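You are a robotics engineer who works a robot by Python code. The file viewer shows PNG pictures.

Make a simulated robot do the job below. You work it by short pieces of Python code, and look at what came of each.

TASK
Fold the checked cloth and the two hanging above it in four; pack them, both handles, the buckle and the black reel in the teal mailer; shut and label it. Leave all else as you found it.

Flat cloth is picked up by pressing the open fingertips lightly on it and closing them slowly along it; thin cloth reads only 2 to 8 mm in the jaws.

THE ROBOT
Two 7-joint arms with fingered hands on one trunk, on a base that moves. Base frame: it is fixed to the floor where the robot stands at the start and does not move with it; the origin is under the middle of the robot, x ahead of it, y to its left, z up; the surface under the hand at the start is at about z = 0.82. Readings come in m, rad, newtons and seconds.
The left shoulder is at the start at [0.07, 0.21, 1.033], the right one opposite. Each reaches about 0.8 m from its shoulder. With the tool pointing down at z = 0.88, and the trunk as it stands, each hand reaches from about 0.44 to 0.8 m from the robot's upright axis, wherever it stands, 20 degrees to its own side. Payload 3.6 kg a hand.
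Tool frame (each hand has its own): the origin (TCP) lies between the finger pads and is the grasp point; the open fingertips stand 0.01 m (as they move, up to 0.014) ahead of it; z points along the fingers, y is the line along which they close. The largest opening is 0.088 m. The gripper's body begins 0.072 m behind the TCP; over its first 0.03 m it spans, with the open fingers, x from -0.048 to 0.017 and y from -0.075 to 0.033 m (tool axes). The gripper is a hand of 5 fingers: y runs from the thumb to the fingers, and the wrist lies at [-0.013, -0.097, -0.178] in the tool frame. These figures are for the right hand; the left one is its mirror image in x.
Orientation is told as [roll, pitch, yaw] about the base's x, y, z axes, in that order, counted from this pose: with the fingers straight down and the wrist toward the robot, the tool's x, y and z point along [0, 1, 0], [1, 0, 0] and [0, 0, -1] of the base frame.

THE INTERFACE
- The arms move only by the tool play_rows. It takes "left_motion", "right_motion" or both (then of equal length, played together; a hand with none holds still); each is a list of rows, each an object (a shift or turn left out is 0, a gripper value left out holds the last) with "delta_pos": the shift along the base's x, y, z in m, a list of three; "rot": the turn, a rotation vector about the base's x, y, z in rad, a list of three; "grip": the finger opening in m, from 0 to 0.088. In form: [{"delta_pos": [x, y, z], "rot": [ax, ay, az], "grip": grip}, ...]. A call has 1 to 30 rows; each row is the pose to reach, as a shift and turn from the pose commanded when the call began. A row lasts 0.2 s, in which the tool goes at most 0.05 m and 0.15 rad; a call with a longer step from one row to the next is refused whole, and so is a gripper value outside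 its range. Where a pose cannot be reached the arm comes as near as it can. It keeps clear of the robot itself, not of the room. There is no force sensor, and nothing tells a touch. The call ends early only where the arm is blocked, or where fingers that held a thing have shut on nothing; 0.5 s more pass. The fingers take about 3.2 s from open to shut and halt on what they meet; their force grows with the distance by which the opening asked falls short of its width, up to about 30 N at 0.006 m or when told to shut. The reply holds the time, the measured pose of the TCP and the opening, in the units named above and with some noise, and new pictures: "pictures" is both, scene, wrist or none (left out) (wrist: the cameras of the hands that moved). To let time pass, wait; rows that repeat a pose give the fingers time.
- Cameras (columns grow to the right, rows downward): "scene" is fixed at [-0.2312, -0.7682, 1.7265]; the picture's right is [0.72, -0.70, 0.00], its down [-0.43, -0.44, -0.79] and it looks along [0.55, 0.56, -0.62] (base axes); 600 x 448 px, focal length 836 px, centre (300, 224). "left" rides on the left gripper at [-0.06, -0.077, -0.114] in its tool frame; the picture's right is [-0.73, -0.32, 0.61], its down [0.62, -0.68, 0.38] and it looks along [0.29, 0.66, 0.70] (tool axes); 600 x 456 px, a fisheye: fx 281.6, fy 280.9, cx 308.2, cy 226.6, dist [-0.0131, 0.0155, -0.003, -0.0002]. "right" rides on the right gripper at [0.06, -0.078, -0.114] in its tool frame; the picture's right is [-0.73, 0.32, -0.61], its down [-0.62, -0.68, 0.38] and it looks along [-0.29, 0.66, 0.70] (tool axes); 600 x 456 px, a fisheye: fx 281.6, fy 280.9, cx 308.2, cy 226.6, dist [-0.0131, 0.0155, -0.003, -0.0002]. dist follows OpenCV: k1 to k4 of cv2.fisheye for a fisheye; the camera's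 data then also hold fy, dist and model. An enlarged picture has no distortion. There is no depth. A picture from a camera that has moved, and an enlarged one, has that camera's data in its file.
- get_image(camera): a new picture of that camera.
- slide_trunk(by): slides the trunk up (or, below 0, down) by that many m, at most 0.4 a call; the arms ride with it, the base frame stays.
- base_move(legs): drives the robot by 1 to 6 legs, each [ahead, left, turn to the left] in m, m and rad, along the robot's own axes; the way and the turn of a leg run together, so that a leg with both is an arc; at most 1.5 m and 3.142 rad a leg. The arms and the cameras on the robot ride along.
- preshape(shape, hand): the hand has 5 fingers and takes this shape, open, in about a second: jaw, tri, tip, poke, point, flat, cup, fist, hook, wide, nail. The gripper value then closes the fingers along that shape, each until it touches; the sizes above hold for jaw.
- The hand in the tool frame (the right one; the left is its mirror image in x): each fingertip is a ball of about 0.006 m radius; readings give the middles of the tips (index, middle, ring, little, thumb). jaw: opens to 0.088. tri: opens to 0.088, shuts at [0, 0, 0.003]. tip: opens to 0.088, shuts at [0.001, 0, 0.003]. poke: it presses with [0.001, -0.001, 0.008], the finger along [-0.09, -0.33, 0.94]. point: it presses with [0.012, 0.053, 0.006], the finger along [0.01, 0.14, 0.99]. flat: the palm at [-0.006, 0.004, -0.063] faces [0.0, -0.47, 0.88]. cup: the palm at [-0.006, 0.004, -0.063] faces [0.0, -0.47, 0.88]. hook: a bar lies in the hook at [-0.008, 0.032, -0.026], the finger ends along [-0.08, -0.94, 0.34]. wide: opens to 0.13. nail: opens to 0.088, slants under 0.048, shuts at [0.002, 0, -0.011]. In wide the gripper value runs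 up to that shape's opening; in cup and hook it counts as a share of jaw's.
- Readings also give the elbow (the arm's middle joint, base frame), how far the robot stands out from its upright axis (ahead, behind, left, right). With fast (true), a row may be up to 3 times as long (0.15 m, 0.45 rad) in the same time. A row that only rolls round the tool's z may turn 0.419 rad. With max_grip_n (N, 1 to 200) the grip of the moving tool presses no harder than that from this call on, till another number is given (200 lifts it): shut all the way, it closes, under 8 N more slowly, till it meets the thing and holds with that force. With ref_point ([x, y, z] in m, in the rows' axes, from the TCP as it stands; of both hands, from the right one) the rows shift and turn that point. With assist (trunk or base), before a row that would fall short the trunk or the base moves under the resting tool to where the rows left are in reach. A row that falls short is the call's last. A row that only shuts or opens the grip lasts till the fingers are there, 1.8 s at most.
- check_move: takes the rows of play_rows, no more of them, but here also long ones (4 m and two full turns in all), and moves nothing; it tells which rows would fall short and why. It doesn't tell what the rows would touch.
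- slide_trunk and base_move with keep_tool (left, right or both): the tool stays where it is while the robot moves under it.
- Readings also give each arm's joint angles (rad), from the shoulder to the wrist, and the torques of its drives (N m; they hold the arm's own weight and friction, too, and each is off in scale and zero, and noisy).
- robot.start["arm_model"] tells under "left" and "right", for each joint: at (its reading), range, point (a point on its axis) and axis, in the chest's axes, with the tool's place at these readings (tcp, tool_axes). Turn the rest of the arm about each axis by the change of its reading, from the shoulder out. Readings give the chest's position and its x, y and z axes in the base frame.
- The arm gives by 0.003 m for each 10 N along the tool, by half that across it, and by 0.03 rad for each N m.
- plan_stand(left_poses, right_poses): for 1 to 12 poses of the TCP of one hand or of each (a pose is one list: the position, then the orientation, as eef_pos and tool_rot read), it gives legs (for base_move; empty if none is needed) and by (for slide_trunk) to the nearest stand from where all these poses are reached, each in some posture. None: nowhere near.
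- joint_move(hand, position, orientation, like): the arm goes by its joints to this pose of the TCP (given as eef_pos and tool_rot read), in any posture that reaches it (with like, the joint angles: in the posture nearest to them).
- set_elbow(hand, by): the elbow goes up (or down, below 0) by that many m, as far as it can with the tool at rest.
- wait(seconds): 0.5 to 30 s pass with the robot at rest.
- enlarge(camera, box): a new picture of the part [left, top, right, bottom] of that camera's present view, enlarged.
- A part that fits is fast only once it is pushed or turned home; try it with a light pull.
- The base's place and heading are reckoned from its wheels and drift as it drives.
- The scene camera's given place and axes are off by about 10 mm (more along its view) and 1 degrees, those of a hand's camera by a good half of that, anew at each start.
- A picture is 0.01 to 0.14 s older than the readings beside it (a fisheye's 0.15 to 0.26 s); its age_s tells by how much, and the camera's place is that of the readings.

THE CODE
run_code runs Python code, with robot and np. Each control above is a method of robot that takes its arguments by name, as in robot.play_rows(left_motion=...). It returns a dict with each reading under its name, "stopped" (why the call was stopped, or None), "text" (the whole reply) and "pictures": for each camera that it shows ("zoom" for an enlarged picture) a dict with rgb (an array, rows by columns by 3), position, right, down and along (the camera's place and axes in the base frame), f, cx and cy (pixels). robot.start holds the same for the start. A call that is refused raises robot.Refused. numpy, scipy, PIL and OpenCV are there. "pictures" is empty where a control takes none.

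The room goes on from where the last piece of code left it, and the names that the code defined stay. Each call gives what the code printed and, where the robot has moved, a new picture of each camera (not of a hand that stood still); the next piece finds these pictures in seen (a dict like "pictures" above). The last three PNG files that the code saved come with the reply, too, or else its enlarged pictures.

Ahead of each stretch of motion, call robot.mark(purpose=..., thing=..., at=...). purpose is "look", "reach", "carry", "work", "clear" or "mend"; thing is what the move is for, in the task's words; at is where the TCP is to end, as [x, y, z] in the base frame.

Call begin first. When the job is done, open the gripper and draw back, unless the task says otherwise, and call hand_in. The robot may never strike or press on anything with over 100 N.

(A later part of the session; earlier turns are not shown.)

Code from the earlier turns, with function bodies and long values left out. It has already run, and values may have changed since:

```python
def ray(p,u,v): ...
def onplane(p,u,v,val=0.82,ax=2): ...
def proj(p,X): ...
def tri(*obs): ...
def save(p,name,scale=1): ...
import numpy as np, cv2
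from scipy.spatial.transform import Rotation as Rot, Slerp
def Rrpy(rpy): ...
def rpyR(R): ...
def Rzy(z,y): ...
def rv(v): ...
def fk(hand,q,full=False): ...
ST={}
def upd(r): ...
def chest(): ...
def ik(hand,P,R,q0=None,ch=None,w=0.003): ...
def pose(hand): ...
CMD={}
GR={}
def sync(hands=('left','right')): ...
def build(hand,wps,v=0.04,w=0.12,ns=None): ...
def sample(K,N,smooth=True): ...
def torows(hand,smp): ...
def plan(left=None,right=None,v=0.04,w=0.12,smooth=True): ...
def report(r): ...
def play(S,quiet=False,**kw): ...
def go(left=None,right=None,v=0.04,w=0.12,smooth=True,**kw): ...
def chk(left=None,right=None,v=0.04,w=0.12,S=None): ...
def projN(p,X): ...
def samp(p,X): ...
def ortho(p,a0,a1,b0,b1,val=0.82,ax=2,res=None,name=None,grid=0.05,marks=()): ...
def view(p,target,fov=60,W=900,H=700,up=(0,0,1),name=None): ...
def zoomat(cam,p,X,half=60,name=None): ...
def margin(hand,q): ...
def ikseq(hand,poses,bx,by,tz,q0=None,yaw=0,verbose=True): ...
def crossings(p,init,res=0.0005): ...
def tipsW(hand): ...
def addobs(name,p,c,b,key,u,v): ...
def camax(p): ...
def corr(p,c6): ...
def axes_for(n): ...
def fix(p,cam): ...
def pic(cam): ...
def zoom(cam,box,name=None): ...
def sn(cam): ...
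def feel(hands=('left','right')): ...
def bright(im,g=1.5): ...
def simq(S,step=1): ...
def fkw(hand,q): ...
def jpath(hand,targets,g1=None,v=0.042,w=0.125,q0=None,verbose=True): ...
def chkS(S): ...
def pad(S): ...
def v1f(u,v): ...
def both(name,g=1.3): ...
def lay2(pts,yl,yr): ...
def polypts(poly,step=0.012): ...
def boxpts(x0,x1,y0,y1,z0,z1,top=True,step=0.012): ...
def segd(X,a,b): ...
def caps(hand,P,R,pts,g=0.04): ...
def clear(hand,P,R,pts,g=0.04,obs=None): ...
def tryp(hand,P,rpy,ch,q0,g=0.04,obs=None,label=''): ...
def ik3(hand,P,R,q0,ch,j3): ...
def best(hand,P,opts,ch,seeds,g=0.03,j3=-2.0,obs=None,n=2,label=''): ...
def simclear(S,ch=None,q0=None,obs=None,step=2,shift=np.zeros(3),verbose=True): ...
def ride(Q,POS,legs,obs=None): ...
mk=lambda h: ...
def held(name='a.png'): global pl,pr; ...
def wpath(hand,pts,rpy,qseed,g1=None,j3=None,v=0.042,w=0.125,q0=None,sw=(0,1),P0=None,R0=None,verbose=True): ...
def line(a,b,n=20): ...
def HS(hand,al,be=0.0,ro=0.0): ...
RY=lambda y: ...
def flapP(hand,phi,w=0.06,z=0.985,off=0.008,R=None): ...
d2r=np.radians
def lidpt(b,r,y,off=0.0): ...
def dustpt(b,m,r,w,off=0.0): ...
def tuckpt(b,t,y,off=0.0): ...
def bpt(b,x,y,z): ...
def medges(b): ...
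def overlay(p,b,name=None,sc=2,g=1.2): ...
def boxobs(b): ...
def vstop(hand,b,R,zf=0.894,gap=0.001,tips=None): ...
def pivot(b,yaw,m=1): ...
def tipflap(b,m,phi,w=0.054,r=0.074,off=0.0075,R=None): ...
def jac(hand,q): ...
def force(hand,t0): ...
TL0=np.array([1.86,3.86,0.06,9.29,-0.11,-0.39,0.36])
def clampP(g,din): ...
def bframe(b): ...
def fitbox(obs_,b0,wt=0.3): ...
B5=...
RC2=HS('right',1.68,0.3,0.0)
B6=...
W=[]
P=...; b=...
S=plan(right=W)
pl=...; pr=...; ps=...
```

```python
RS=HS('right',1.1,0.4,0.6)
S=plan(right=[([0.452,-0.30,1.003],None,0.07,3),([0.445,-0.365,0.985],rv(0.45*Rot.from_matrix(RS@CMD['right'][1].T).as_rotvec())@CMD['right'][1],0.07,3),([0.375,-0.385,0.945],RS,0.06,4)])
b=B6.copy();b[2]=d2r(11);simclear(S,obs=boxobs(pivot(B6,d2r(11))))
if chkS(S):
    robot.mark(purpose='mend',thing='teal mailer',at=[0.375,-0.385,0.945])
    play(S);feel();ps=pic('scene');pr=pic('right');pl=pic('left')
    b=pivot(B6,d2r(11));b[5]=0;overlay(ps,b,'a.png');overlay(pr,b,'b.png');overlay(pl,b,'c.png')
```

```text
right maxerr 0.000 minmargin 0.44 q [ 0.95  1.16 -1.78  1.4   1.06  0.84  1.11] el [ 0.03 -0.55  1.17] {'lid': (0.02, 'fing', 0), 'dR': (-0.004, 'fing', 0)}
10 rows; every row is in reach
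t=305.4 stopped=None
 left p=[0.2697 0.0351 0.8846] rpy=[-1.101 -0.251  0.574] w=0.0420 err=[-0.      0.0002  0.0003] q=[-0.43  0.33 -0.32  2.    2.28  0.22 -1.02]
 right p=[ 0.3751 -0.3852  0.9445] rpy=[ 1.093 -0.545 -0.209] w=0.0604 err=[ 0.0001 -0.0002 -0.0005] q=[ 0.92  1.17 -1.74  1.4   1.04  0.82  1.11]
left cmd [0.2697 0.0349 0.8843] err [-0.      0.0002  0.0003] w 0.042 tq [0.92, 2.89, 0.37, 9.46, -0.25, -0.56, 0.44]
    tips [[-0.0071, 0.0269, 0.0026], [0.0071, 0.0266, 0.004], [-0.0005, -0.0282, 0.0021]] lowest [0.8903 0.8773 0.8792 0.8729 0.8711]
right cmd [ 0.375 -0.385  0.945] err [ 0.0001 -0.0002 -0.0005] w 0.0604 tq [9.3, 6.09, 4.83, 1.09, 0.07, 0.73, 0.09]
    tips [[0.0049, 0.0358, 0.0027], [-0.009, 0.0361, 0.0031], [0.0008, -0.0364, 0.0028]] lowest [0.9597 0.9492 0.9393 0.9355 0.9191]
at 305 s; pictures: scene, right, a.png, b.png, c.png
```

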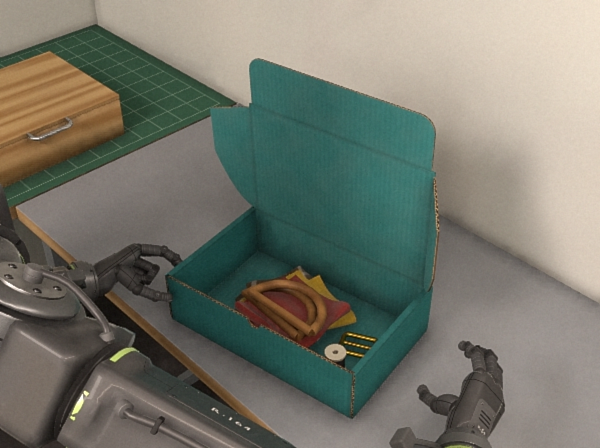

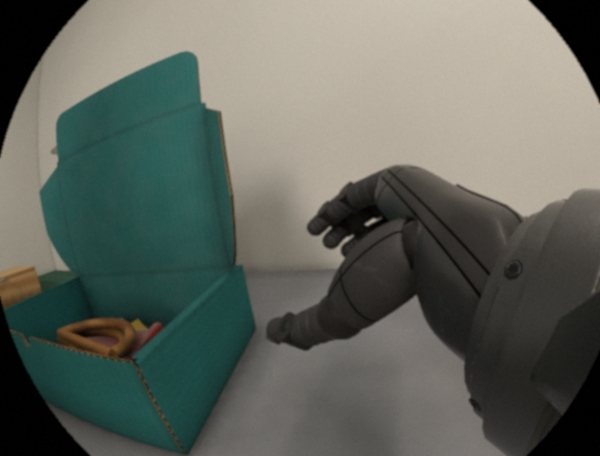

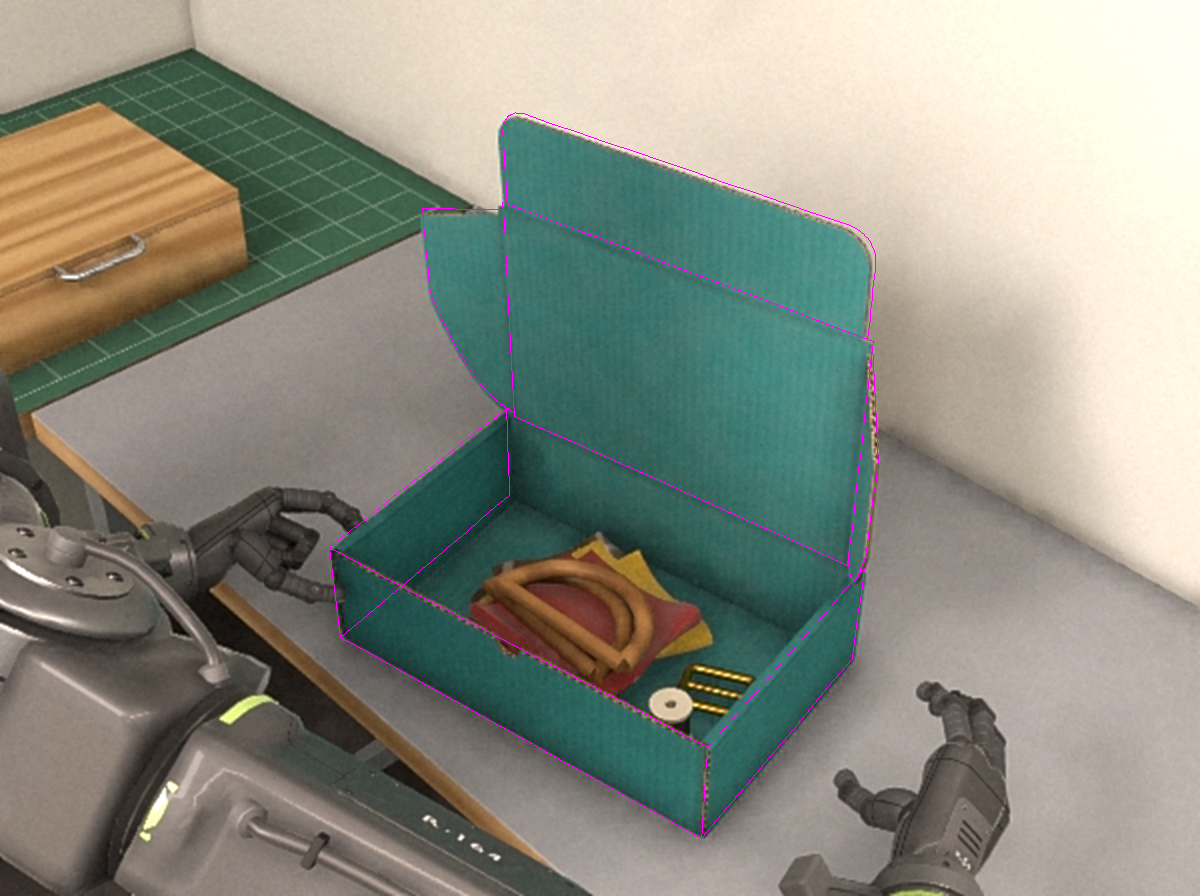

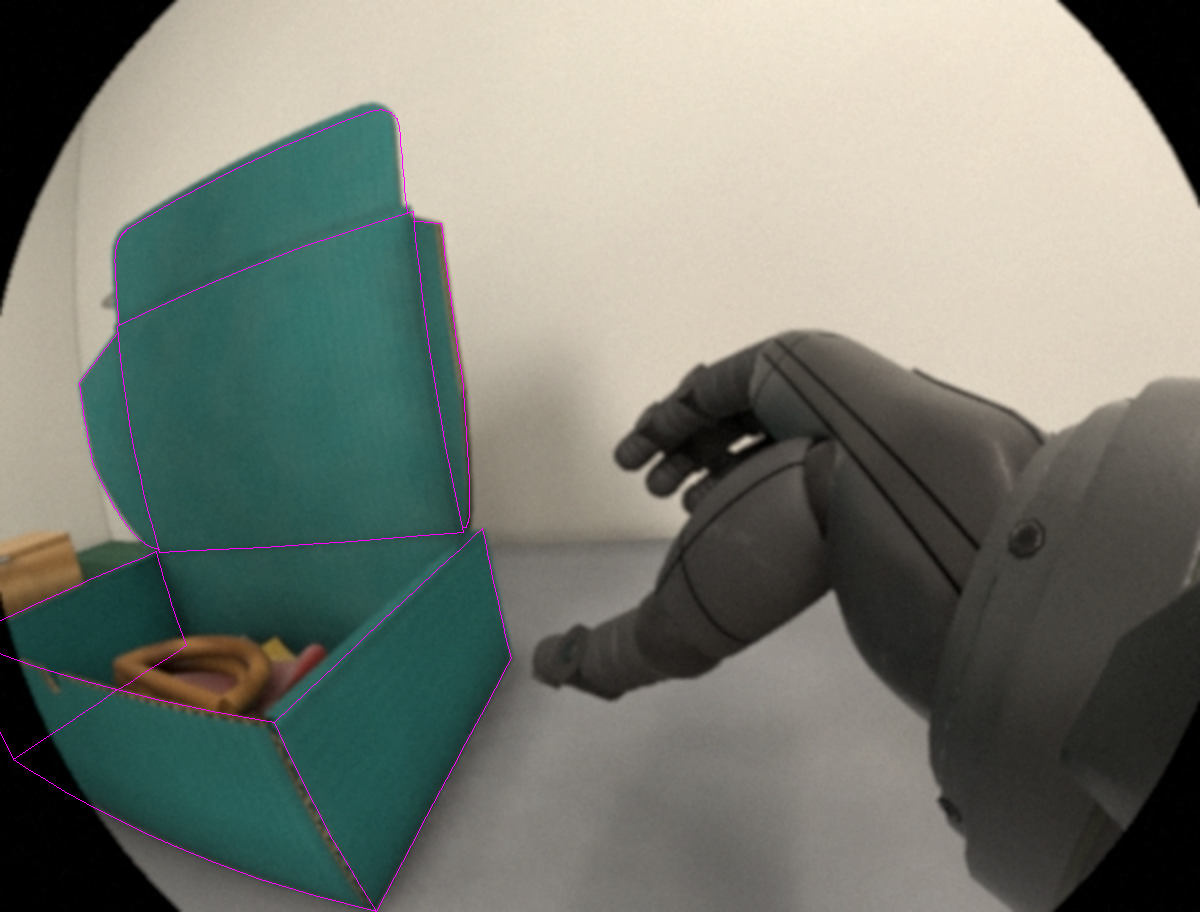

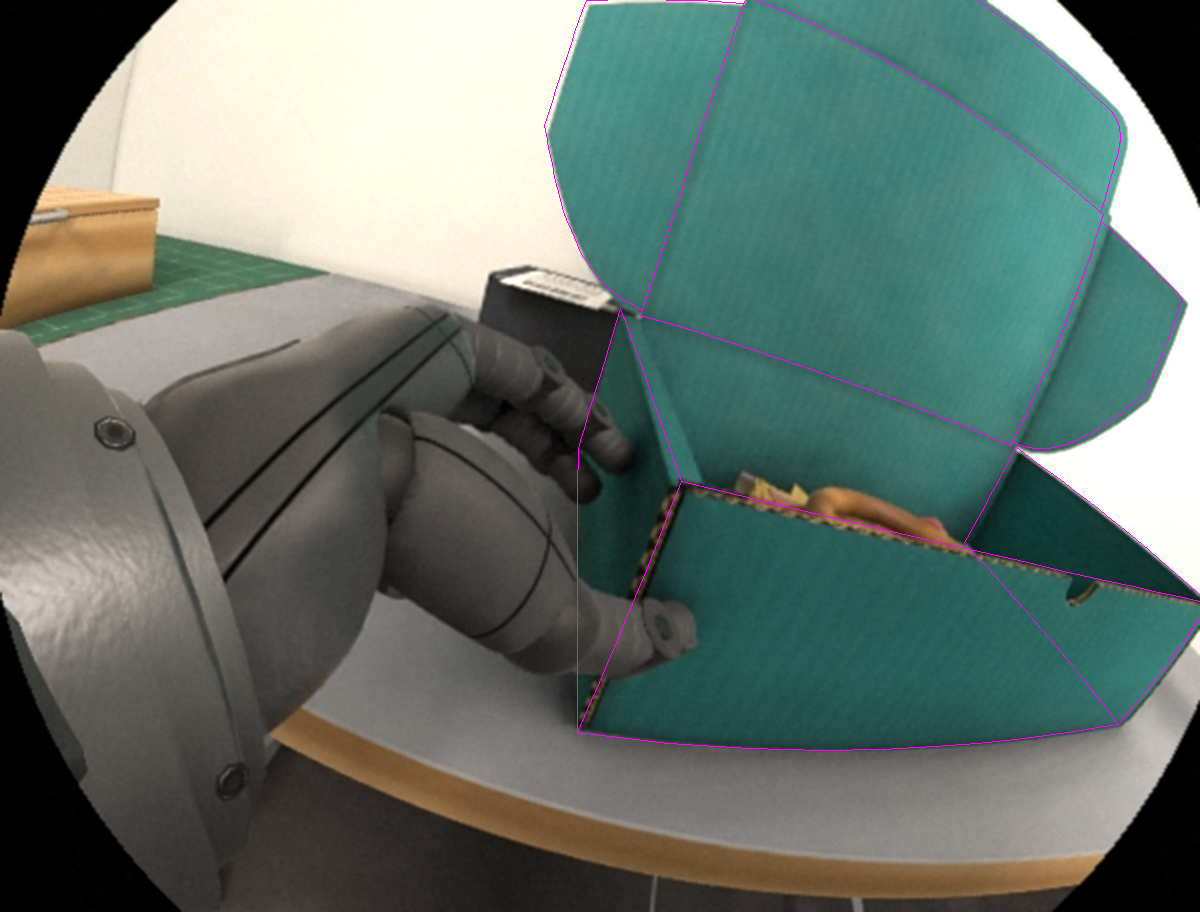

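```python
B7=fitbox([(ps,'FLt',166,274),(ps,'FLb',171,318),(ps,'FRt',354,373),(ps,'FRb',351,418),(ps,'LR',435,171),(ps,'LL',251,102),(ps,'DR',438,230),(ps,'DL',211,106),(ps,'BRb',427,330),
 (pr,'FRt',136,360),(pr,'FRb',187,453),(pr,'BRb',255,329),(pr,'BRt',242,265),(pr,'DR',220,111),(pr,'LR',204,103),(pl,'DR',593,151),(pl,'BRt',509,225),(pl,'BLt',310,157),(pl,'FLb',289,365)],b);B7[5]=0;B7[6]=0
OBX=boxobs(B7);o,Rz=bframe(B7)
for lam in (0,-0.3,-0.5):
    RP=Rz@rv(np.array([0,lam,0]))@Rrpy([0,0,1.5708]);PP=bpt(B7,-0.165,-0.159,0.892)
    S=plan(right=[(PP+[0.0,-0.03,0.065],None,0.04),(PP+[0,0,0.04],RP,0.04),(PP,RP,0.04,3)])
    print(lam,PP.round(3));Q=simclear(S,obs=OBX);chkS(S)
```

```text
box [ 0.4858 -0.0941] yaw 10.7 lid 2.5 dustR 56.9 dustL 0.2 tuck 0.8  [('FLt', 0.9), ('FLb', 0.3), ('FRt', 0.6), ('FRb', 1.0), ('LR', 0.9), ('LL', 0.5), ('DR', 1.5), ('DL', 0.7), ('BRb', 0.6), ('FRt', 1.0), ('FRb', 2.5), ('BRb', 1.2), ('BRt', 1.0), ('DR', 1.1), ('LR', 3.0), ('DR', 0.4), ('BRt', 2.4), ('BLt', 3.2), ('FLb', 0.4)]
0 [ 0.353 -0.281  0.892]
right maxerr 0.000 minmargin 0.12 q [ 1.64  0.62 -2.42  1.27 -0.32  0.85  1.25] el [ 0.17 -0.45  1.26] {'box': (0.012, 'thumb', 20), 'dR': (0.035, 'wrist', 18)}
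22 rows; every row is in reach
-0.3 [ 0.353 -0.281  0.892]
right maxerr 0.000 minmargin 0.10 q [ 1.68  0.78 -2.41  1.53 -0.33  0.52  1.02] el [ 0.14 -0.49  1.26] {'box': (0.012, 'thumb', 20), 'dR': (0.044, 'fing2', 9)}
22 rows; every row is in reach
-0.5 [ 0.353 -0.281  0.892]
right maxerr 0.000 minmargin 0.12 q [ 1.63  0.89 -2.36  1.64 -0.28  0.33  0.78] el [ 0.12 -0.51  1.25] {'box': (0.011, 'fing2', 21), 'dR': (0.047, 'fing2', 8)}
22 rows; every row is in reach
at 305 s; pictures: scene
```

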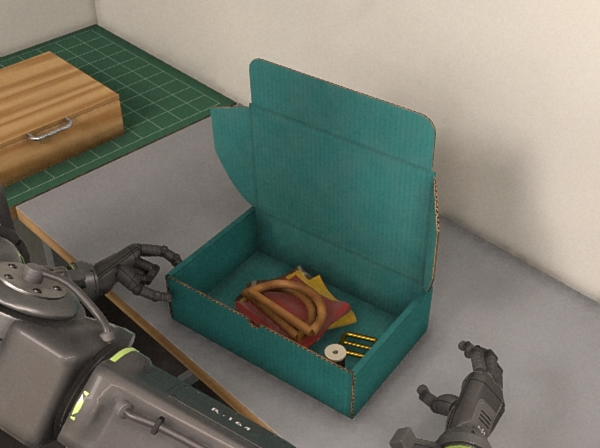

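```python
for rho in (0.3,0.45,0.6):
    RP=Rz@Rrpy([rho,0,0]);PP=bpt(B7,-0.2028,-0.098,0.892)
    S=plan(right=[(PP+[0.012,-0.075,0.07],None,0.04),(PP-0.04*RP[:,2],RP,0.04),(PP,RP,0.04,3)])
    print(rho,PP.round(3));Q=simclear(S,obs=OBX);chkS(S)
    q=np.array(ST['right_joint angles'])
    for P,R,g in S['right'][::2]:
        q,e,a=ik('right',P,R,q);print('   ',P.round(3),q.round(2),clear('right',P,R,fk('right',q,True)[2]@chest()[1].T+chest()[0],g,OBX))
```

```text
0.3 [ 0.305 -0.228  0.892]
right maxerr 0.031 minmargin 0.04 q [ 1.66  0.84 -2.53  1.97  2.82  0.43 -0.64] el [ 0.13 -0.5   1.26] {'box': (0.002, 'fing2', 13)}
14 rows; every row is in reach
    [ 0.35  -0.352  0.953] [ 0.89  1.22 -1.72  1.59  1.15  0.78  0.93] {'box': (0.046, 'thumb')}
    [ 0.317 -0.303  0.962] [ 0.83  1.25 -1.7   1.82  1.32  0.74  0.65] {'box': (0.031, 'thumb')}
    [ 0.313 -0.28   0.96 ] [ 0.91  1.29 -1.68  1.97  1.6   0.43  0.31] {'box': (0.032, 'thumb')}
    [ 0.31  -0.263  0.953] [ 1.36  1.24 -2.09  2.06  2.31  0.33 -0.34] {'box': (0.029, 'thumb')}
    [ 0.309 -0.25   0.943] [ 1.79  1.03 -2.53  2.09  2.82  0.4  -0.66] {'box': (0.021, 'fing')}
    [ 0.307 -0.24   0.93 ] [ 1.75  0.94 -2.53  2.02  2.82  0.36 -0.68] {'box': (0.012, 'fing')}
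    [ 0.306 -0.231  0.907] [ 1.7   0.88 -2.53  1.99  2.82  0.41 -0.66] {'box': (0.005, 'fing2')}
0.45 [ 0.305 -0.228  0.892]
right maxerr 0.014 minmargin 0.04 q [ 1.69  0.85 -2.53  1.94  2.82  0.32 -0.54] el [ 0.13 -0.5   1.26] {'box': (-0.004, 'fing2', 13)}
14 rows; every row is in reach
    [ 0.35  -0.352  0.953] [ 0.89  1.22 -1.72  1.59  1.15  0.78  0.93] {'box': (0.046, 'thumb')}
    [ 0.317 -0.303  0.962] [ 0.83  1.25 -1.7   1.82  1.32  0.74  0.65] {'box': (0.031, 'thumb')}
    [ 0.313 -0.282  0.959] [ 0.9   1.29 -1.68  1.94  1.5   0.44  0.44] {'box': (0.031, 'thumb')}
    [ 0.311 -0.268  0.952] [ 1.18  1.27 -1.89  2.01  2.03  0.25 -0.05] {'box': (0.027, 'fing')}
    [ 0.31  -0.257  0.941] [ 1.73  1.08 -2.48  2.03  2.51  0.29 -0.34] {'box': (0.015, 'fing')}
    [ 0.308 -0.245  0.928] [ 1.77  0.95 -2.53  1.98  2.82  0.22 -0.58] {'box': (0.003, 'fing')}
    [ 0.306 -0.234  0.906] [ 1.72  0.89 -2.53  1.96  2.82  0.29 -0.56] {'box': (-0.003, 'fing2')}
0.6 [ 0.305 -0.228  0.892]
right maxerr 0.000 minmargin 0.04 q [ 1.63  0.9  -2.47  1.89  2.47  0.21 -0.17] el [ 0.12 -0.51  1.25] {'box': (-0.007, 'fing', 10)}
13 rows; every row is in reach
    [ 0.349 -0.352  0.953] [ 0.89  1.22 -1.72  1.59  1.15  0.78  0.93] {'box': (0.046, 'thumb')}
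    [ 0.317 -0.303  0.962] [ 0.83  1.25 -1.7   1.82  1.32  0.74  0.65] {'box': (0.031, 'thumb')}
    [ 0.313 -0.283  0.958] [ 0.91  1.29 -1.68  1.92  1.42  0.43  0.55] {'box': (0.031, 'thumb')}
    [ 0.312 -0.269  0.947] [ 1.05  1.27 -1.74  1.96  1.74  0.16  0.27] {'box': (0.02, 'fing')}
    [ 0.31  -0.257  0.933] [ 0.88  1.21 -1.44  1.95  1.13 -0.23  0.85] {'box': (0.003, 'fing')}
    [ 0.308 -0.243  0.916] [ 0.91  1.14 -1.46  1.93  1.12 -0.37  0.86] {'box': (-0.007, 'fing')}
    [ 0.305 -0.228  0.892] [ 0.83  1.08 -1.43  1.89  0.99 -0.36  0.95] {'box': (-0.006, 'fing2')}
at 305 s; pictures: scene
```

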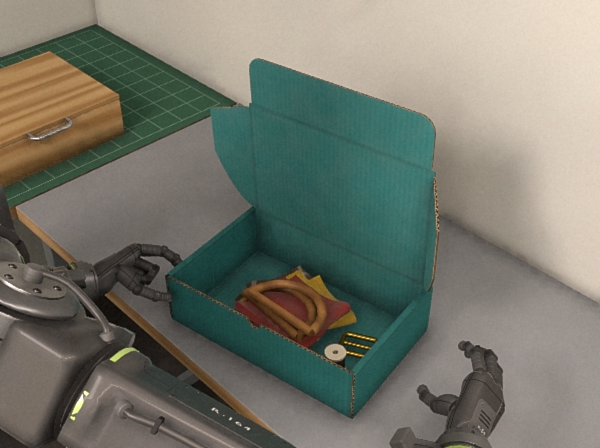

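```python
RP=Rz@rv(np.array([0,-0.25,0]))@Rrpy([0,0,1.5708]);PP=bpt(B7,-0.16,-0.159,0.892)
R0=CMD['right'][1];dr=Rot.from_matrix(RP@R0.T).as_rotvec();print(np.linalg.norm(dr))
S=plan(right=[(PP+[0.008,-0.045,0.07],rv(0.6*dr)@R0,0.045,8),(PP+[-0.004,0,0.045],RP,0.04,6),(PP,RP,0.04,3)])
Q=simclear(S,obs=OBX)
if chkS(S):
    robot.mark(purpose='reach',thing='teal mailer',at=list(PP))
    play(S);feel(['right']);pr=pic('right');zoomat('right',pr,PP,100,'a.png')
```

```text
1.9606744869589852
right maxerr 0.000 minmargin 0.21 q [ 1.61  0.79 -2.3   1.47 -0.48  0.6   1.17] el [ 0.14 -0.49  1.25] {'dR': (0.035, 'fing2', 8), 'box': (0.011, 'thumb', 16)}
18 rows; every row is in reach
t=309.5 stopped=None
 left p=[0.2698 0.035  0.8846] rpy=[-1.101 -0.251  0.574] w=0.0420 err=[0.0001 0.0001 0.0003] q=[-0.43  0.33 -0.32  2.    2.28  0.22 -1.02]
 right p=[ 0.3581 -0.2798  0.8914] rpy=[-0.248 -0.002  1.761] w=0.0405 err=[-0.0002  0.0003 -0.0006] q=[ 1.54  0.83 -2.16  1.48 -0.65  0.64  1.28]
right cmd [ 0.3583 -0.2801  0.892 ] err [-0.0002  0.0003 -0.0006] w 0.0405 tq [12.96, -0.13, 5.57, 0.44, 0.25, -0.13, 0.09]
    tips [[0.0047, 0.0254, 0.0026], [-0.009, 0.0261, 0.0031], [-0.001, -0.0268, 0.0029]] lowest [0.8818 0.8847 0.891  0.9042 0.8828]
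at 309 s; pictures: scene, right, a.png
```

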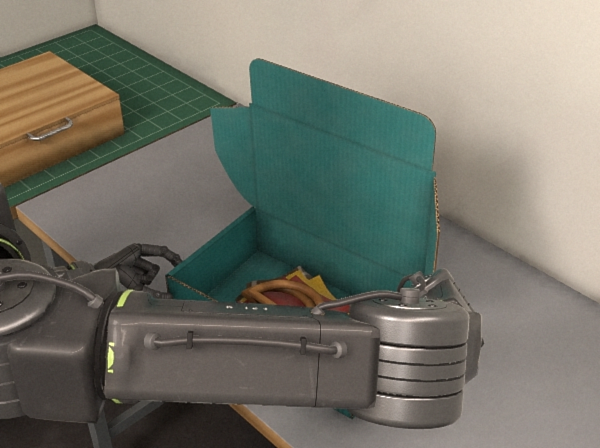

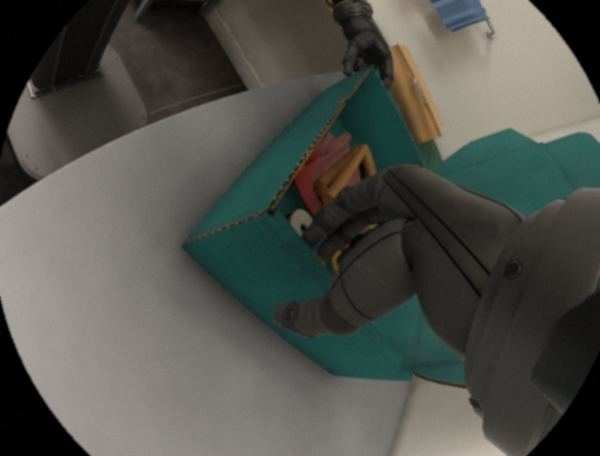

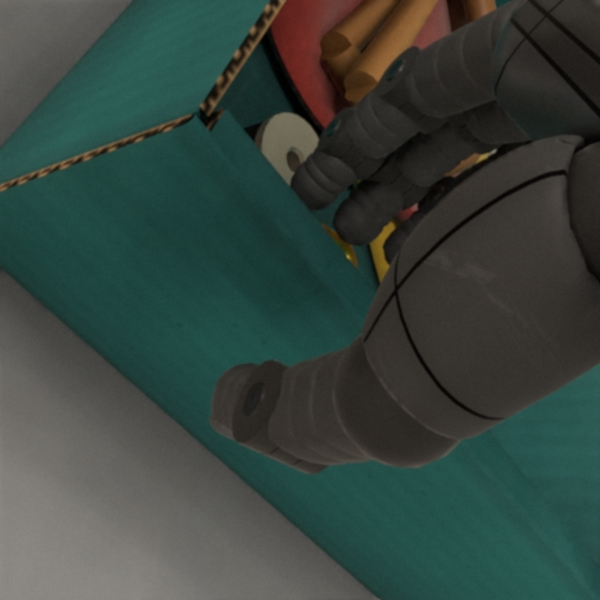

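```python
r=robot.play_rows(right_motion=[{'grip':0.0}],max_grip_n=15);upd(r);GR['right']=0;print(ST['right_width'],ST['right_fingertips'])
W=[]
for yw in (7,3.5,0):
    b=pivot(B7,d2r(yw));b[:2]+=[0.001,-0.001];W.append((bpt(b,-0.16,-0.159,0.8915),rv(np.array([0,0,b[2]-B7[2]]))@RP,0,2))
B8=b;print(B8)
robot.mark(purpose='mend',thing='teal mailer',at=list(W[-1][0]))
play(plan(right=W));feel();ps=pic('scene');pr=pic('right');pl=pic('left')
overlay(ps,B8,'a.png');overlay(pr,B8,'b.png');overlay(pl,B8,'c.png');
```

```text
0.0032 [[0.0036, 0.006, 0.0033], [-0.0091, 0.0074, 0.0028], [-0.023, 0.0062, 0.001], [-0.037, 0.0047, -0.0098], [0.0002, -0.0109, 0.0024]]
[ 0.46   -0.1361  0.      0.0435  0.9927  0.      0.    ]
t=313.5 stopped=None
 left p=[0.2696 0.035  0.8848] rpy=[-1.103 -0.251  0.574] w=0.0420 err=[-0.0001  0.0001  0.0005] q=[-0.43  0.33 -0.32  2.    2.28  0.22 -1.02]
 right p=[ 0.2993 -0.2949  0.8915] rpy=[-0.251  0.003  1.573] w=0.0032 err=[-0.0007  0.0002  0.    ] q=[ 1.62  1.03 -2.28  1.81 -0.94  0.39  1.64]
left cmd [0.2697 0.0349 0.8843] err [-0.0001  0.0001  0.0005] w 0.042 tq [1.48, 3.05, 0.74, 8.78, -0.25, -0.43, 0.41]
    tips [[-0.0071, 0.0269, 0.0026], [0.0071, 0.0266, 0.004], [-0.0005, -0.0282, 0.0021]] lowest [0.8905 0.8775 0.8793 0.873  0.8713]
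right cmd [ 0.3    -0.2951  0.8915] err [-0.0007  0.0002  0.    ] w 0.0032 tq [10.94, -1.1, 4.91, 0.82, 0.44, -0.24, 0.23]
    tips [[0.0037, 0.008, 0.0033], [-0.0097, 0.0073, 0.0034], [0.0004, -0.0097, 0.0025]] lowest [0.8814 0.8846 0.8902 0.9044 0.883 ]
at 313 s; pictures: scene, right, a.png, b.png, c.png
```

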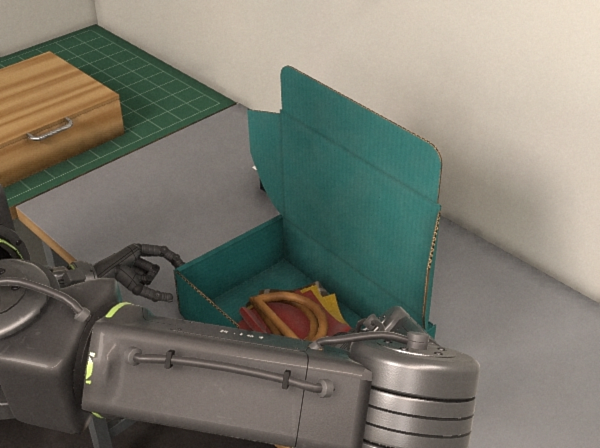

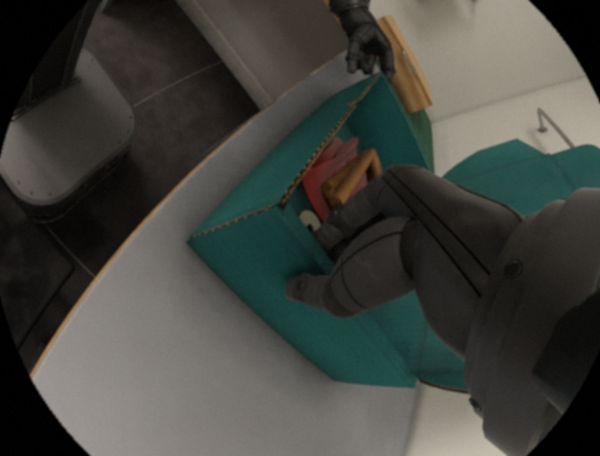

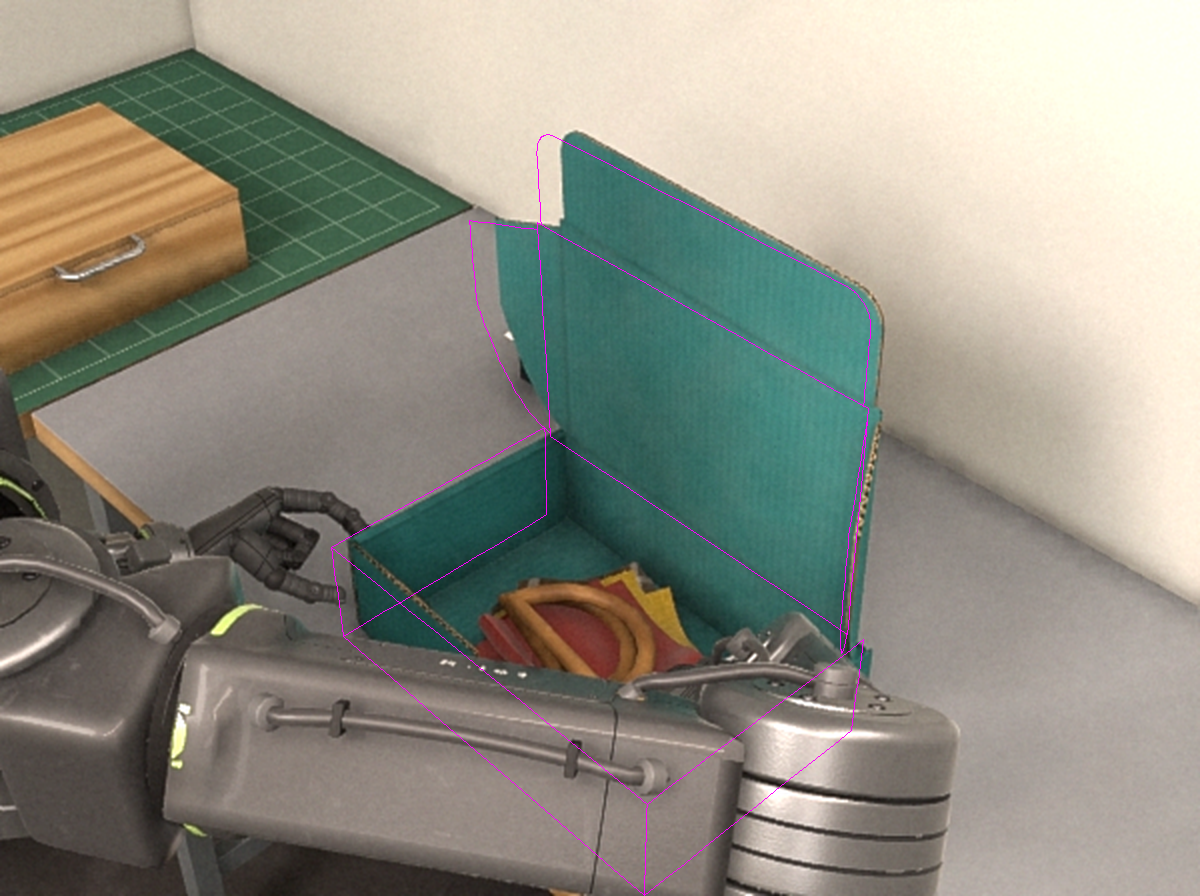

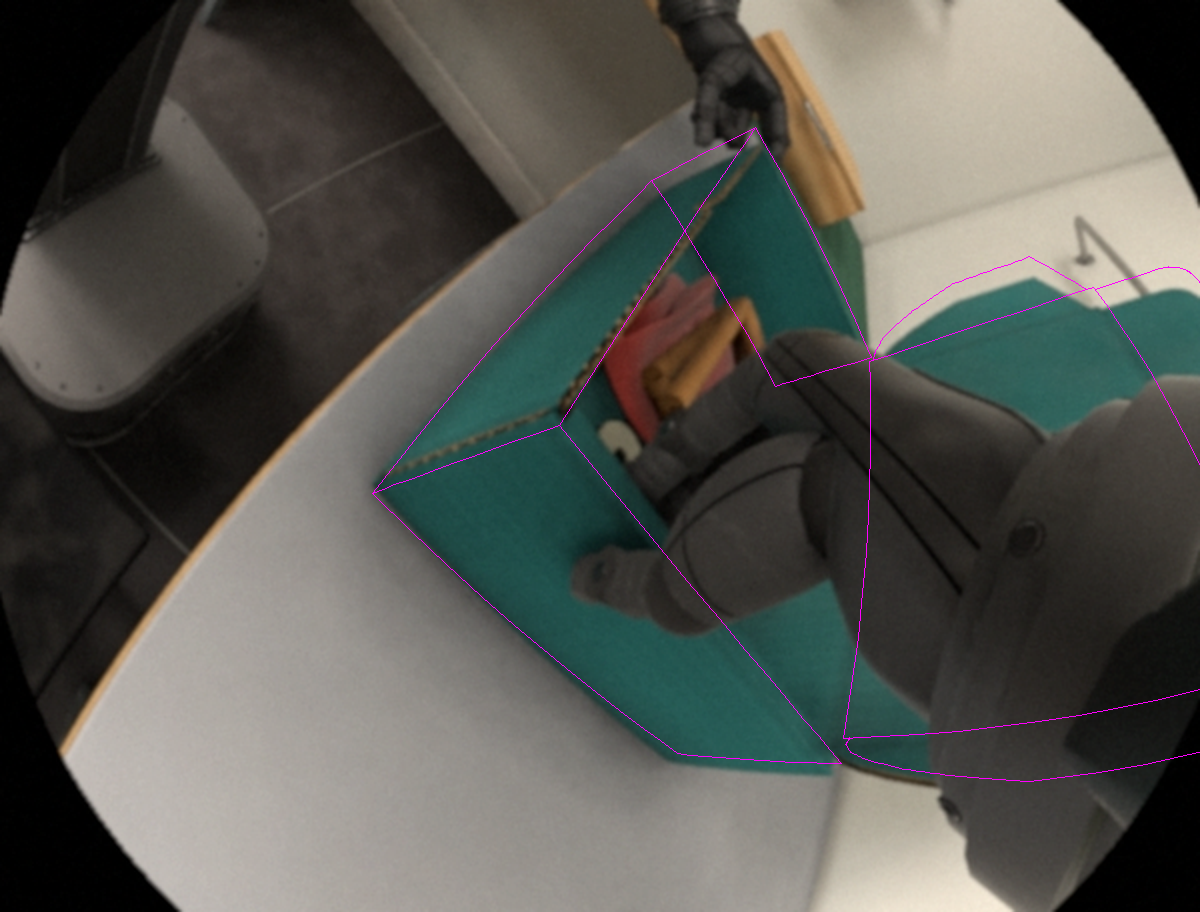

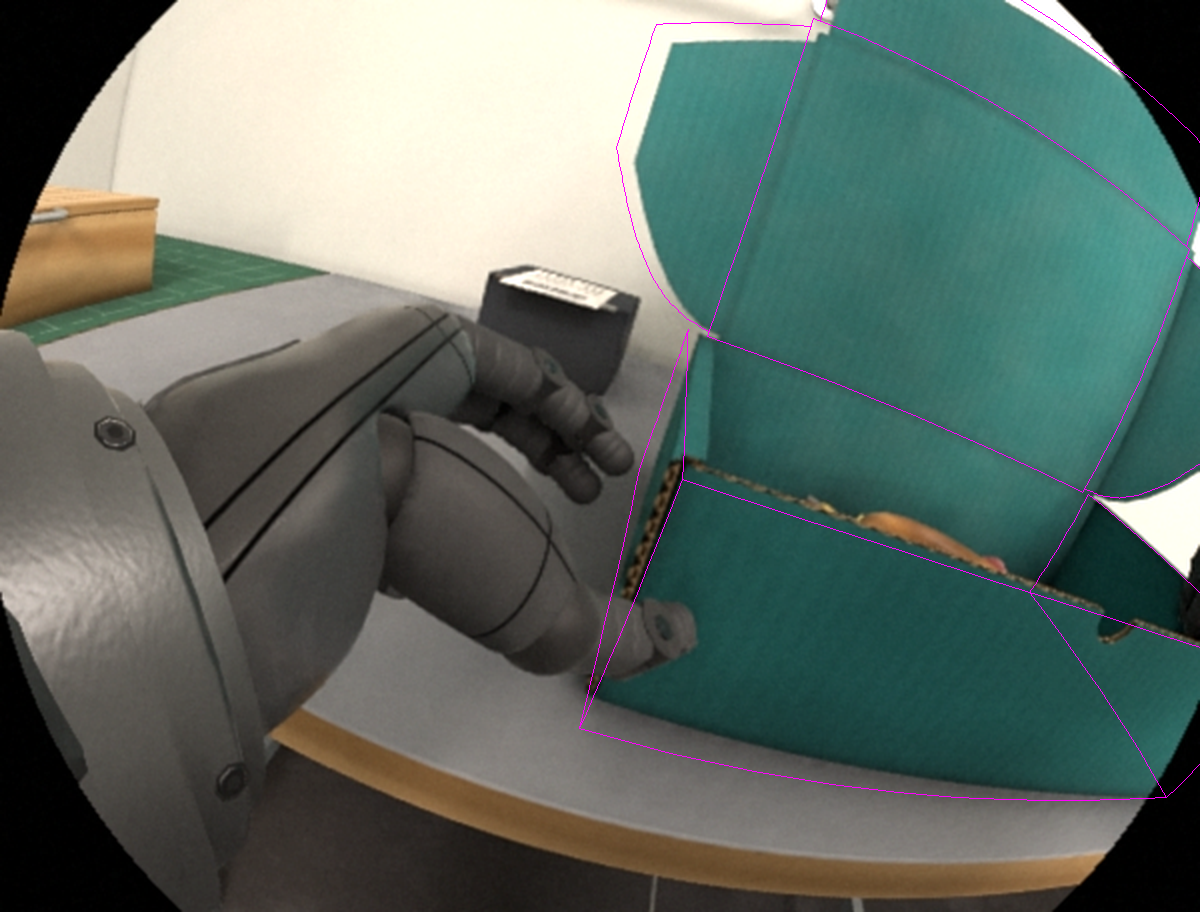

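```python
B9=fitbox([(ps,'FLt',175,269),(ps,'LR',441,204),(ps,'LL',280,110),(ps,'DR',428,265),(ps,'DL',248,109),(ps,'BRt',436,324),
 (pr,'FRt',279,206),(pr,'FRb',188,242),(pr,'BRb',337,381),(pr,'BRt',416,387),(pr,'DL',516,139),(pl,'DL',336,22),(pl,'LL',410,17),(pl,'BRt',549,248),(pl,'BLt',348,168),(pl,'FLb',293,345),(pl,'FLt',338,230)],B8);B9[5]=0;B9[6]=0
OBX=boxobs(B9)
def FLAT(az,tilt=0.0): return rv(np.array([0,0,az]))@Rrpy([0,-0.49+tilt,0])
RF=FLAT(-0.3);print((RF@[0,-0.47,0.88]).round(2),(RF@[0,0.88,0.47]).round(2))
E0=tuckpt(B9,0.079,0.06);print(E0)
C=np.array([0.008,0.004,-0.063])+0.065*np.array([0,0.88,0.47])
q=np.array(ST['left_joint angles'])
S=plan(left=[([0.26,0.075,0.96],None,0.042),([0.31,0.04,1.13],None,0.042),(E0+[-0.06,0.02,0.04]-RF@C,RF,0.042),(E0+[0,0,0.01]-RF@C,RF,0.042),(E0+[-0.05,0,-0.09]-RF@C,RF,0.042)])
chkS(S)
for P,R,g in S['left']:
    q,e,a=ik('left',P,R,q);print(P.round(3),q.round(2),round(e,3),(fk('left',q,True)[2][3]@chest()[1].T+chest()[0]).round(2))
```

```text
box [ 0.4656 -0.1433] yaw -2.7 lid 0.8 dustR 57.2 dustL 2.0 tuck 0.0  [('FLt', 1.8), ('LR', 0.8), ('LL', 1.6), ('DR', 1.5), ('DL', 1.2), ('BRt', 0.6), ('FRt', 0.4), ('FRb', 1.0), ('BRb', 1.7), ('BRt', 3.1), ('DL', 4.6), ('DL', 3.8), ('LL', 0.6), ('BRt', 2.8), ('BLt', 4.5), ('FLb', 2.8), ('FLt', 1.5)]
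[-0.  0. -1.] [ 0.95 -0.29 -0.  ]
[ 0.4644 -0.0832  1.188 ]
23 rows; left hand would fall short: row 7, 8, 9, 10, 11, 12, 13, 14, 15, 16, 17, 18, 19, 20, 21, 22, 23 (row 7: joint 4, 5 at its end (1 is at the shoulder); short by 0.025 m and 0.0 rad; another posture of the arm reaches the last pose; with assist the robot looks for a place from which the rows are in reach)
[0.266 0.048 0.91 ] [-0.43  0.43 -0.33  2.1   2.37  0.31 -1.03] 0.0 [-0.17  0.26  0.99]
[0.263 0.062 0.935] [-0.44  0.53 -0.33  2.19  2.45  0.38 -1.03] 0.0 [-0.17  0.29  1.  ]
[0.26  0.075 0.96 ] [-0.46  0.63 -0.3   2.28  2.52  0.44 -1.03] 0.0 [-0.17  0.31  1.02]
[0.27  0.068 0.994] [-0.37  0.69 -0.35  2.37  2.64  0.58 -1.08] 0.0 [-0.14  0.33  1.02]
[0.28  0.061 1.028] [-0.26  0.74 -0.38  2.44  2.76  0.71 -1.14] 0.0 [-0.11  0.34  1.03]
[0.29  0.054 1.062] [-0.1   0.81 -0.46  2.47  2.82  0.82 -1.1 ] 0.005 [-0.07  0.35  1.04]
[0.3   0.047 1.096] [ 0.29  1.01 -0.78  2.47  2.82  0.95 -0.83] 0.015 [-0.01  0.38  1.09]
[0.31 0.04 1.13] [ 1.48  1.11 -1.93  2.47  2.82  1.13 -0.29] 0.02 [0.08 0.4  1.23]
[0.316 0.03  1.134] [ 2.04  0.86 -2.53  2.47  2.82  1.22 -0.01] 0.016 [0.12 0.36 1.33]
[0.321 0.02  1.138] [ 2.06  0.84 -2.53  2.47  2.82  1.2  -0.1 ] 0.012 [0.12 0.35 1.34]
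[0.327 0.01  1.142] [ 2.08  0.82 -2.53  2.47  2.82  1.19 -0.18] 0.012 [0.12 0.35 1.35]
[0.332 0.    1.146] [ 2.1   0.79 -2.53  2.45  2.82  1.16 -0.26] 0.014 [0.13 0.34 1.35]
[ 0.338 -0.01   1.15 ] [ 2.13  0.76 -2.53  2.42  2.82  1.11 -0.32] 0.017 [0.13 0.33 1.36]
[ 0.343 -0.02   1.154] [ 2.15  0.72 -2.53  2.39  2.82  1.06 -0.38] 0.019 [0.13 0.33 1.37]
[ 0.349 -0.03   1.158] [ 2.17  0.69 -2.53  2.35  2.82  1.01 -0.44] 0.021 [0.14 0.32 1.38]
[ 0.354 -0.039  1.162] [ 2.2   0.65 -2.53  2.31  2.82  0.95 -0.49] 0.022 [0.14 0.31 1.39]
[ 0.36  -0.049  1.166] [ 2.23  0.61 -2.53  2.27  2.82  0.88 -0.54] 0.023 [0.14 0.3  1.4 ]
[ 0.365 -0.059  1.171] [ 2.26  0.56 -2.53  2.22  2.82  0.8  -0.58] 0.024 [0.14 0.28 1.41]
[ 0.395 -0.069  1.156] [ 2.22  0.48 -2.53  2.08  2.82  0.71 -0.51] 0.021 [0.16 0.26 1.41]
[ 0.425 -0.079  1.141] [ 2.18  0.39 -2.53  1.93  2.82  0.63 -0.45] 0.019 [0.17 0.24 1.4 ]
[ 0.408 -0.079  1.107] [ 2.09  0.4  -2.53  2.    2.82  0.8  -0.52] 0.02 [0.18 0.24 1.38]
[ 0.392 -0.079  1.074] [ 2.    0.39 -2.53  2.05  2.82  0.94 -0.58] 0.02 [0.19 0.24 1.36]
[ 0.375 -0.079  1.041] [ 0.21 -0.16 -0.49  2.07  2.82  1.2  -2.96] 0.006 [0.   0.07 0.97]
at 313 s; pictures: scene
```

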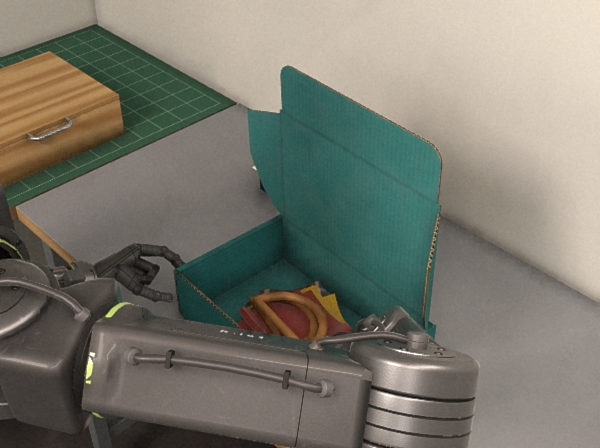

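```python
CC=np.array([0.0,0.042,-0.028])
for az,be,ro,Y in ((0,0.45,1.57,0.08),(0.15,0.45,1.57,0.08),(0.15,0.4,1.4,0.06),(0.3,0.4,1.57,0.06)):
    RT=HS('left',-az,be,ro);E0=tuckpt(B9,0.079,Y);q=np.array(ST['left_joint angles'])
    S=plan(left=[([0.27,0.075,0.95],None,0.05),([0.36,0.03,1.10],None,0.07),(E0+[-0.03,0.0,0.035]-RT@CC,RT,0.085),(E0+[0,0,0.005]-RT@CC,RT,0.085),(E0+[-0.03,0,-0.07]-RT@CC,RT,0.085)])
    print(az,be,ro,(RT@[0,0,1]).round(2),(RT@[0,1,0]).round(2));chkS(S)
    for i,(P,R,g) in enumerate(S['left']):
        q,e,a=ik('left',P,R,q)
        if i%3==0 or i==len(S['left'])-1: print('   ',P.round(3),q.round(2),round(e+0.1*a,3),(fk('left',q,True)[2][3]@chest()[1].T+chest()[0]).round(2))
```

```text
0 0.45 1.57 [ 0.9   0.   -0.43] [0.43 0.   0.9 ]
22 rows; left hand would fall short: row 8, 9, 10, 11, 12, 13 (row 8: joint 5 at its end (1 is at the shoulder); short by 0.02 m and 0.122 rad; another posture of the arm reaches the last pose; with assist the robot looks for a place from which the rows are in reach)
    [0.27  0.062 0.918] [-0.43  0.49 -0.32  2.12  2.41  0.32 -1.02] 0.0 [-0.17  0.28  1.  ]
    [0.296 0.064 1.019] [-0.21  0.73 -0.4   2.38  2.77  0.68 -1.13] 0.0 [-0.1   0.33  1.02]
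    [0.36 0.03 1.1 ] [ 1.55  0.98 -2.05  2.34  2.82  1.16 -0.19] 0.005 [0.11 0.38 1.24]
    [ 0.388 -0.004  1.134] [ 0.48  0.51 -0.73  2.27  2.82  1.18 -1.5 ] 0.003 [0.07 0.27 1.02]
    [ 0.408 -0.039  1.159] [ 0.67  0.39 -0.89  2.16  2.65  1.29 -1.73] 0.0 [0.11 0.23 1.04]
    [ 0.432 -0.061  1.172] [ 0.79  0.33 -1.03  2.    2.48  1.29 -1.89] 0.0 [0.14 0.21 1.06]
    [ 0.472 -0.063  1.143] [ 0.82  0.32 -1.08  1.8   2.37  1.16 -1.82] 0.0 [0.15 0.21 1.06]
    [ 0.442 -0.063  1.068] [ 0.68  0.34 -1.16  1.77  2.18  1.18 -1.66] 0.0 [0.11 0.21 1.03]
0.15 0.45 1.57 [ 0.89  0.13 -0.43] [0.43 0.07 0.9 ]
23 rows; left hand would fall short: row 8, 9, 10, 11, 12, 13 (row 8: joint 5 at its end (1 is at the shoulder); short by 0.019 m and 0.105 rad; another posture of the arm reaches the last pose; with assist the robot looks for a place from which the rows are in reach)
    [0.27  0.062 0.918] [-0.43  0.49 -0.32  2.12  2.41  0.32 -1.02] 0.0 [-0.17  0.28  1.  ]
    [0.297 0.063 1.02 ] [-0.21  0.73 -0.4   2.38  2.77  0.69 -1.13] 0.0 [-0.1   0.33  1.02]
    [0.36 0.03 1.1 ] [ 1.56  0.98 -2.05  2.34  2.82  1.16 -0.19] 0.005 [0.11 0.38 1.24]
    [ 0.386 -0.001  1.132] [ 0.39  0.38 -0.61  2.28  2.82  1.19 -1.65] 0.002 [0.05 0.23 1.  ]
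    [ 0.404 -0.033  1.156] [ 0.56  0.27 -0.78  2.16  2.6   1.32 -1.83] 0.0 [0.1  0.2  1.01]
    [ 0.424 -0.057  1.17 ] [ 0.68  0.2  -0.92  2.    2.39  1.36 -1.97] 0.0 [0.12 0.17 1.03]
    [ 0.46  -0.062  1.163] [ 0.76  0.18 -0.99  1.8   2.28  1.29 -1.97] 0.0 [0.14 0.17 1.05]
    [ 0.461 -0.062  1.097] [ 0.68  0.2  -1.05  1.7   2.15  1.25 -1.8 ] 0.0 [0.12 0.17 1.03]
    [ 0.442 -0.062  1.068] [ 0.62  0.22 -1.09  1.7   2.08  1.27 -1.74] 0.0 [0.11 0.18 1.02]
0.15 0.4 1.4 [ 0.91  0.14 -0.39] [0.35 0.23 0.91]
22 rows; left hand would fall short: row 8, 9, 10, 11, 12 (row 8: joint 5 at its end (1 is at the shoulder); short by 0.021 m and 0.105 rad; another posture of the arm reaches the last pose; with assist the robot looks for a place from which the rows are in reach)
    [0.27  0.062 0.918] [-0.43  0.49 -0.32  2.12  2.41  0.32 -1.02] 0.0 [-0.17  0.28  1.  ]
    [0.296 0.064 1.019] [-0.21  0.74 -0.4   2.38  2.77  0.68 -1.13] 0.0 [-0.1   0.34  1.02]
    [0.36 0.03 1.1 ] [ 1.55  0.98 -2.05  2.34  2.82  1.16 -0.19] 0.005 [0.11 0.38 1.24]
    [ 0.389 -0.01   1.135] [ 0.53  0.47 -0.78  2.26  2.78  1.3  -1.44] 0.0 [0.08 0.26 1.03]
    [ 0.41  -0.057  1.16 ] [ 0.6   0.18 -0.86  2.07  2.44  1.37 -1.74] 0.0 [0.11 0.17 1.02]
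    [ 0.434 -0.086  1.173] [ 0.69  0.05 -0.95  1.82  2.16  1.37 -1.85] 0.0 [0.13 0.13 1.03]
    [ 0.475 -0.089  1.144] [ 0.74  0.03 -0.99  1.58  2.07  1.3  -1.72] 0.0 [0.14 0.12 1.04]
    [ 0.445 -0.089  1.069] [ 0.61  0.07 -1.08  1.55  1.95  1.34 -1.56] 0.0 [0.11 0.13 1.01]
0.3 0.4 1.57 [ 0.88  0.27 -0.39] [0.37 0.12 0.92]
23 rows; left hand would fall short: row 8, 9, 10, 11, 12, 13, 14 (row 8: joint 5 at its end (1 is at the shoulder); short by 0.019 m and 0.122 rad; another posture of the arm reaches the last pose; with assist the robot looks for a place from which the rows are in reach)
    [0.27  0.062 0.918] [-0.43  0.49 -0.32  2.12  2.41  0.32 -1.02] 0.0 [-0.17  0.28  1.  ]
    [0.296 0.064 1.02 ] [-0.21  0.73 -0.4   2.38  2.77  0.68 -1.13] 0.0 [-0.1   0.34  1.02]
    [0.36 0.03 1.1 ] [ 1.56  0.98 -2.05  2.34  2.82  1.16 -0.19] 0.005 [0.11 0.38 1.24]
    [ 0.387 -0.005  1.132] [ 0.5   0.45 -0.73  2.27  2.8   1.3  -1.52] 0.0 [0.07 0.25 1.02]
    [ 0.405 -0.044  1.156] [ 0.55  0.16 -0.79  2.11  2.45  1.37 -1.86] 0.0 [0.09 0.16 1.01]
    [ 0.425 -0.074  1.171] [ 0.63  0.02 -0.89  1.88  2.17  1.37 -2.  ] 0.0 [0.11 0.12 1.02]
    [ 0.461 -0.08   1.163] [ 0.71 -0.   -0.94  1.63  2.04  1.34 -1.98] 0.0 [0.13 0.11 1.04]
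    [ 0.462 -0.08   1.098] [ 0.65  0.02 -1.    1.52  1.95  1.32 -1.79] 0.0 [0.11 0.12 1.02]
    [ 0.443 -0.08   1.068] [ 0.59  0.04 -1.04  1.53  1.89  1.35 -1.74] 0.0 [0.1  0.12 1.01]
at 313 s; pictures: scene
```

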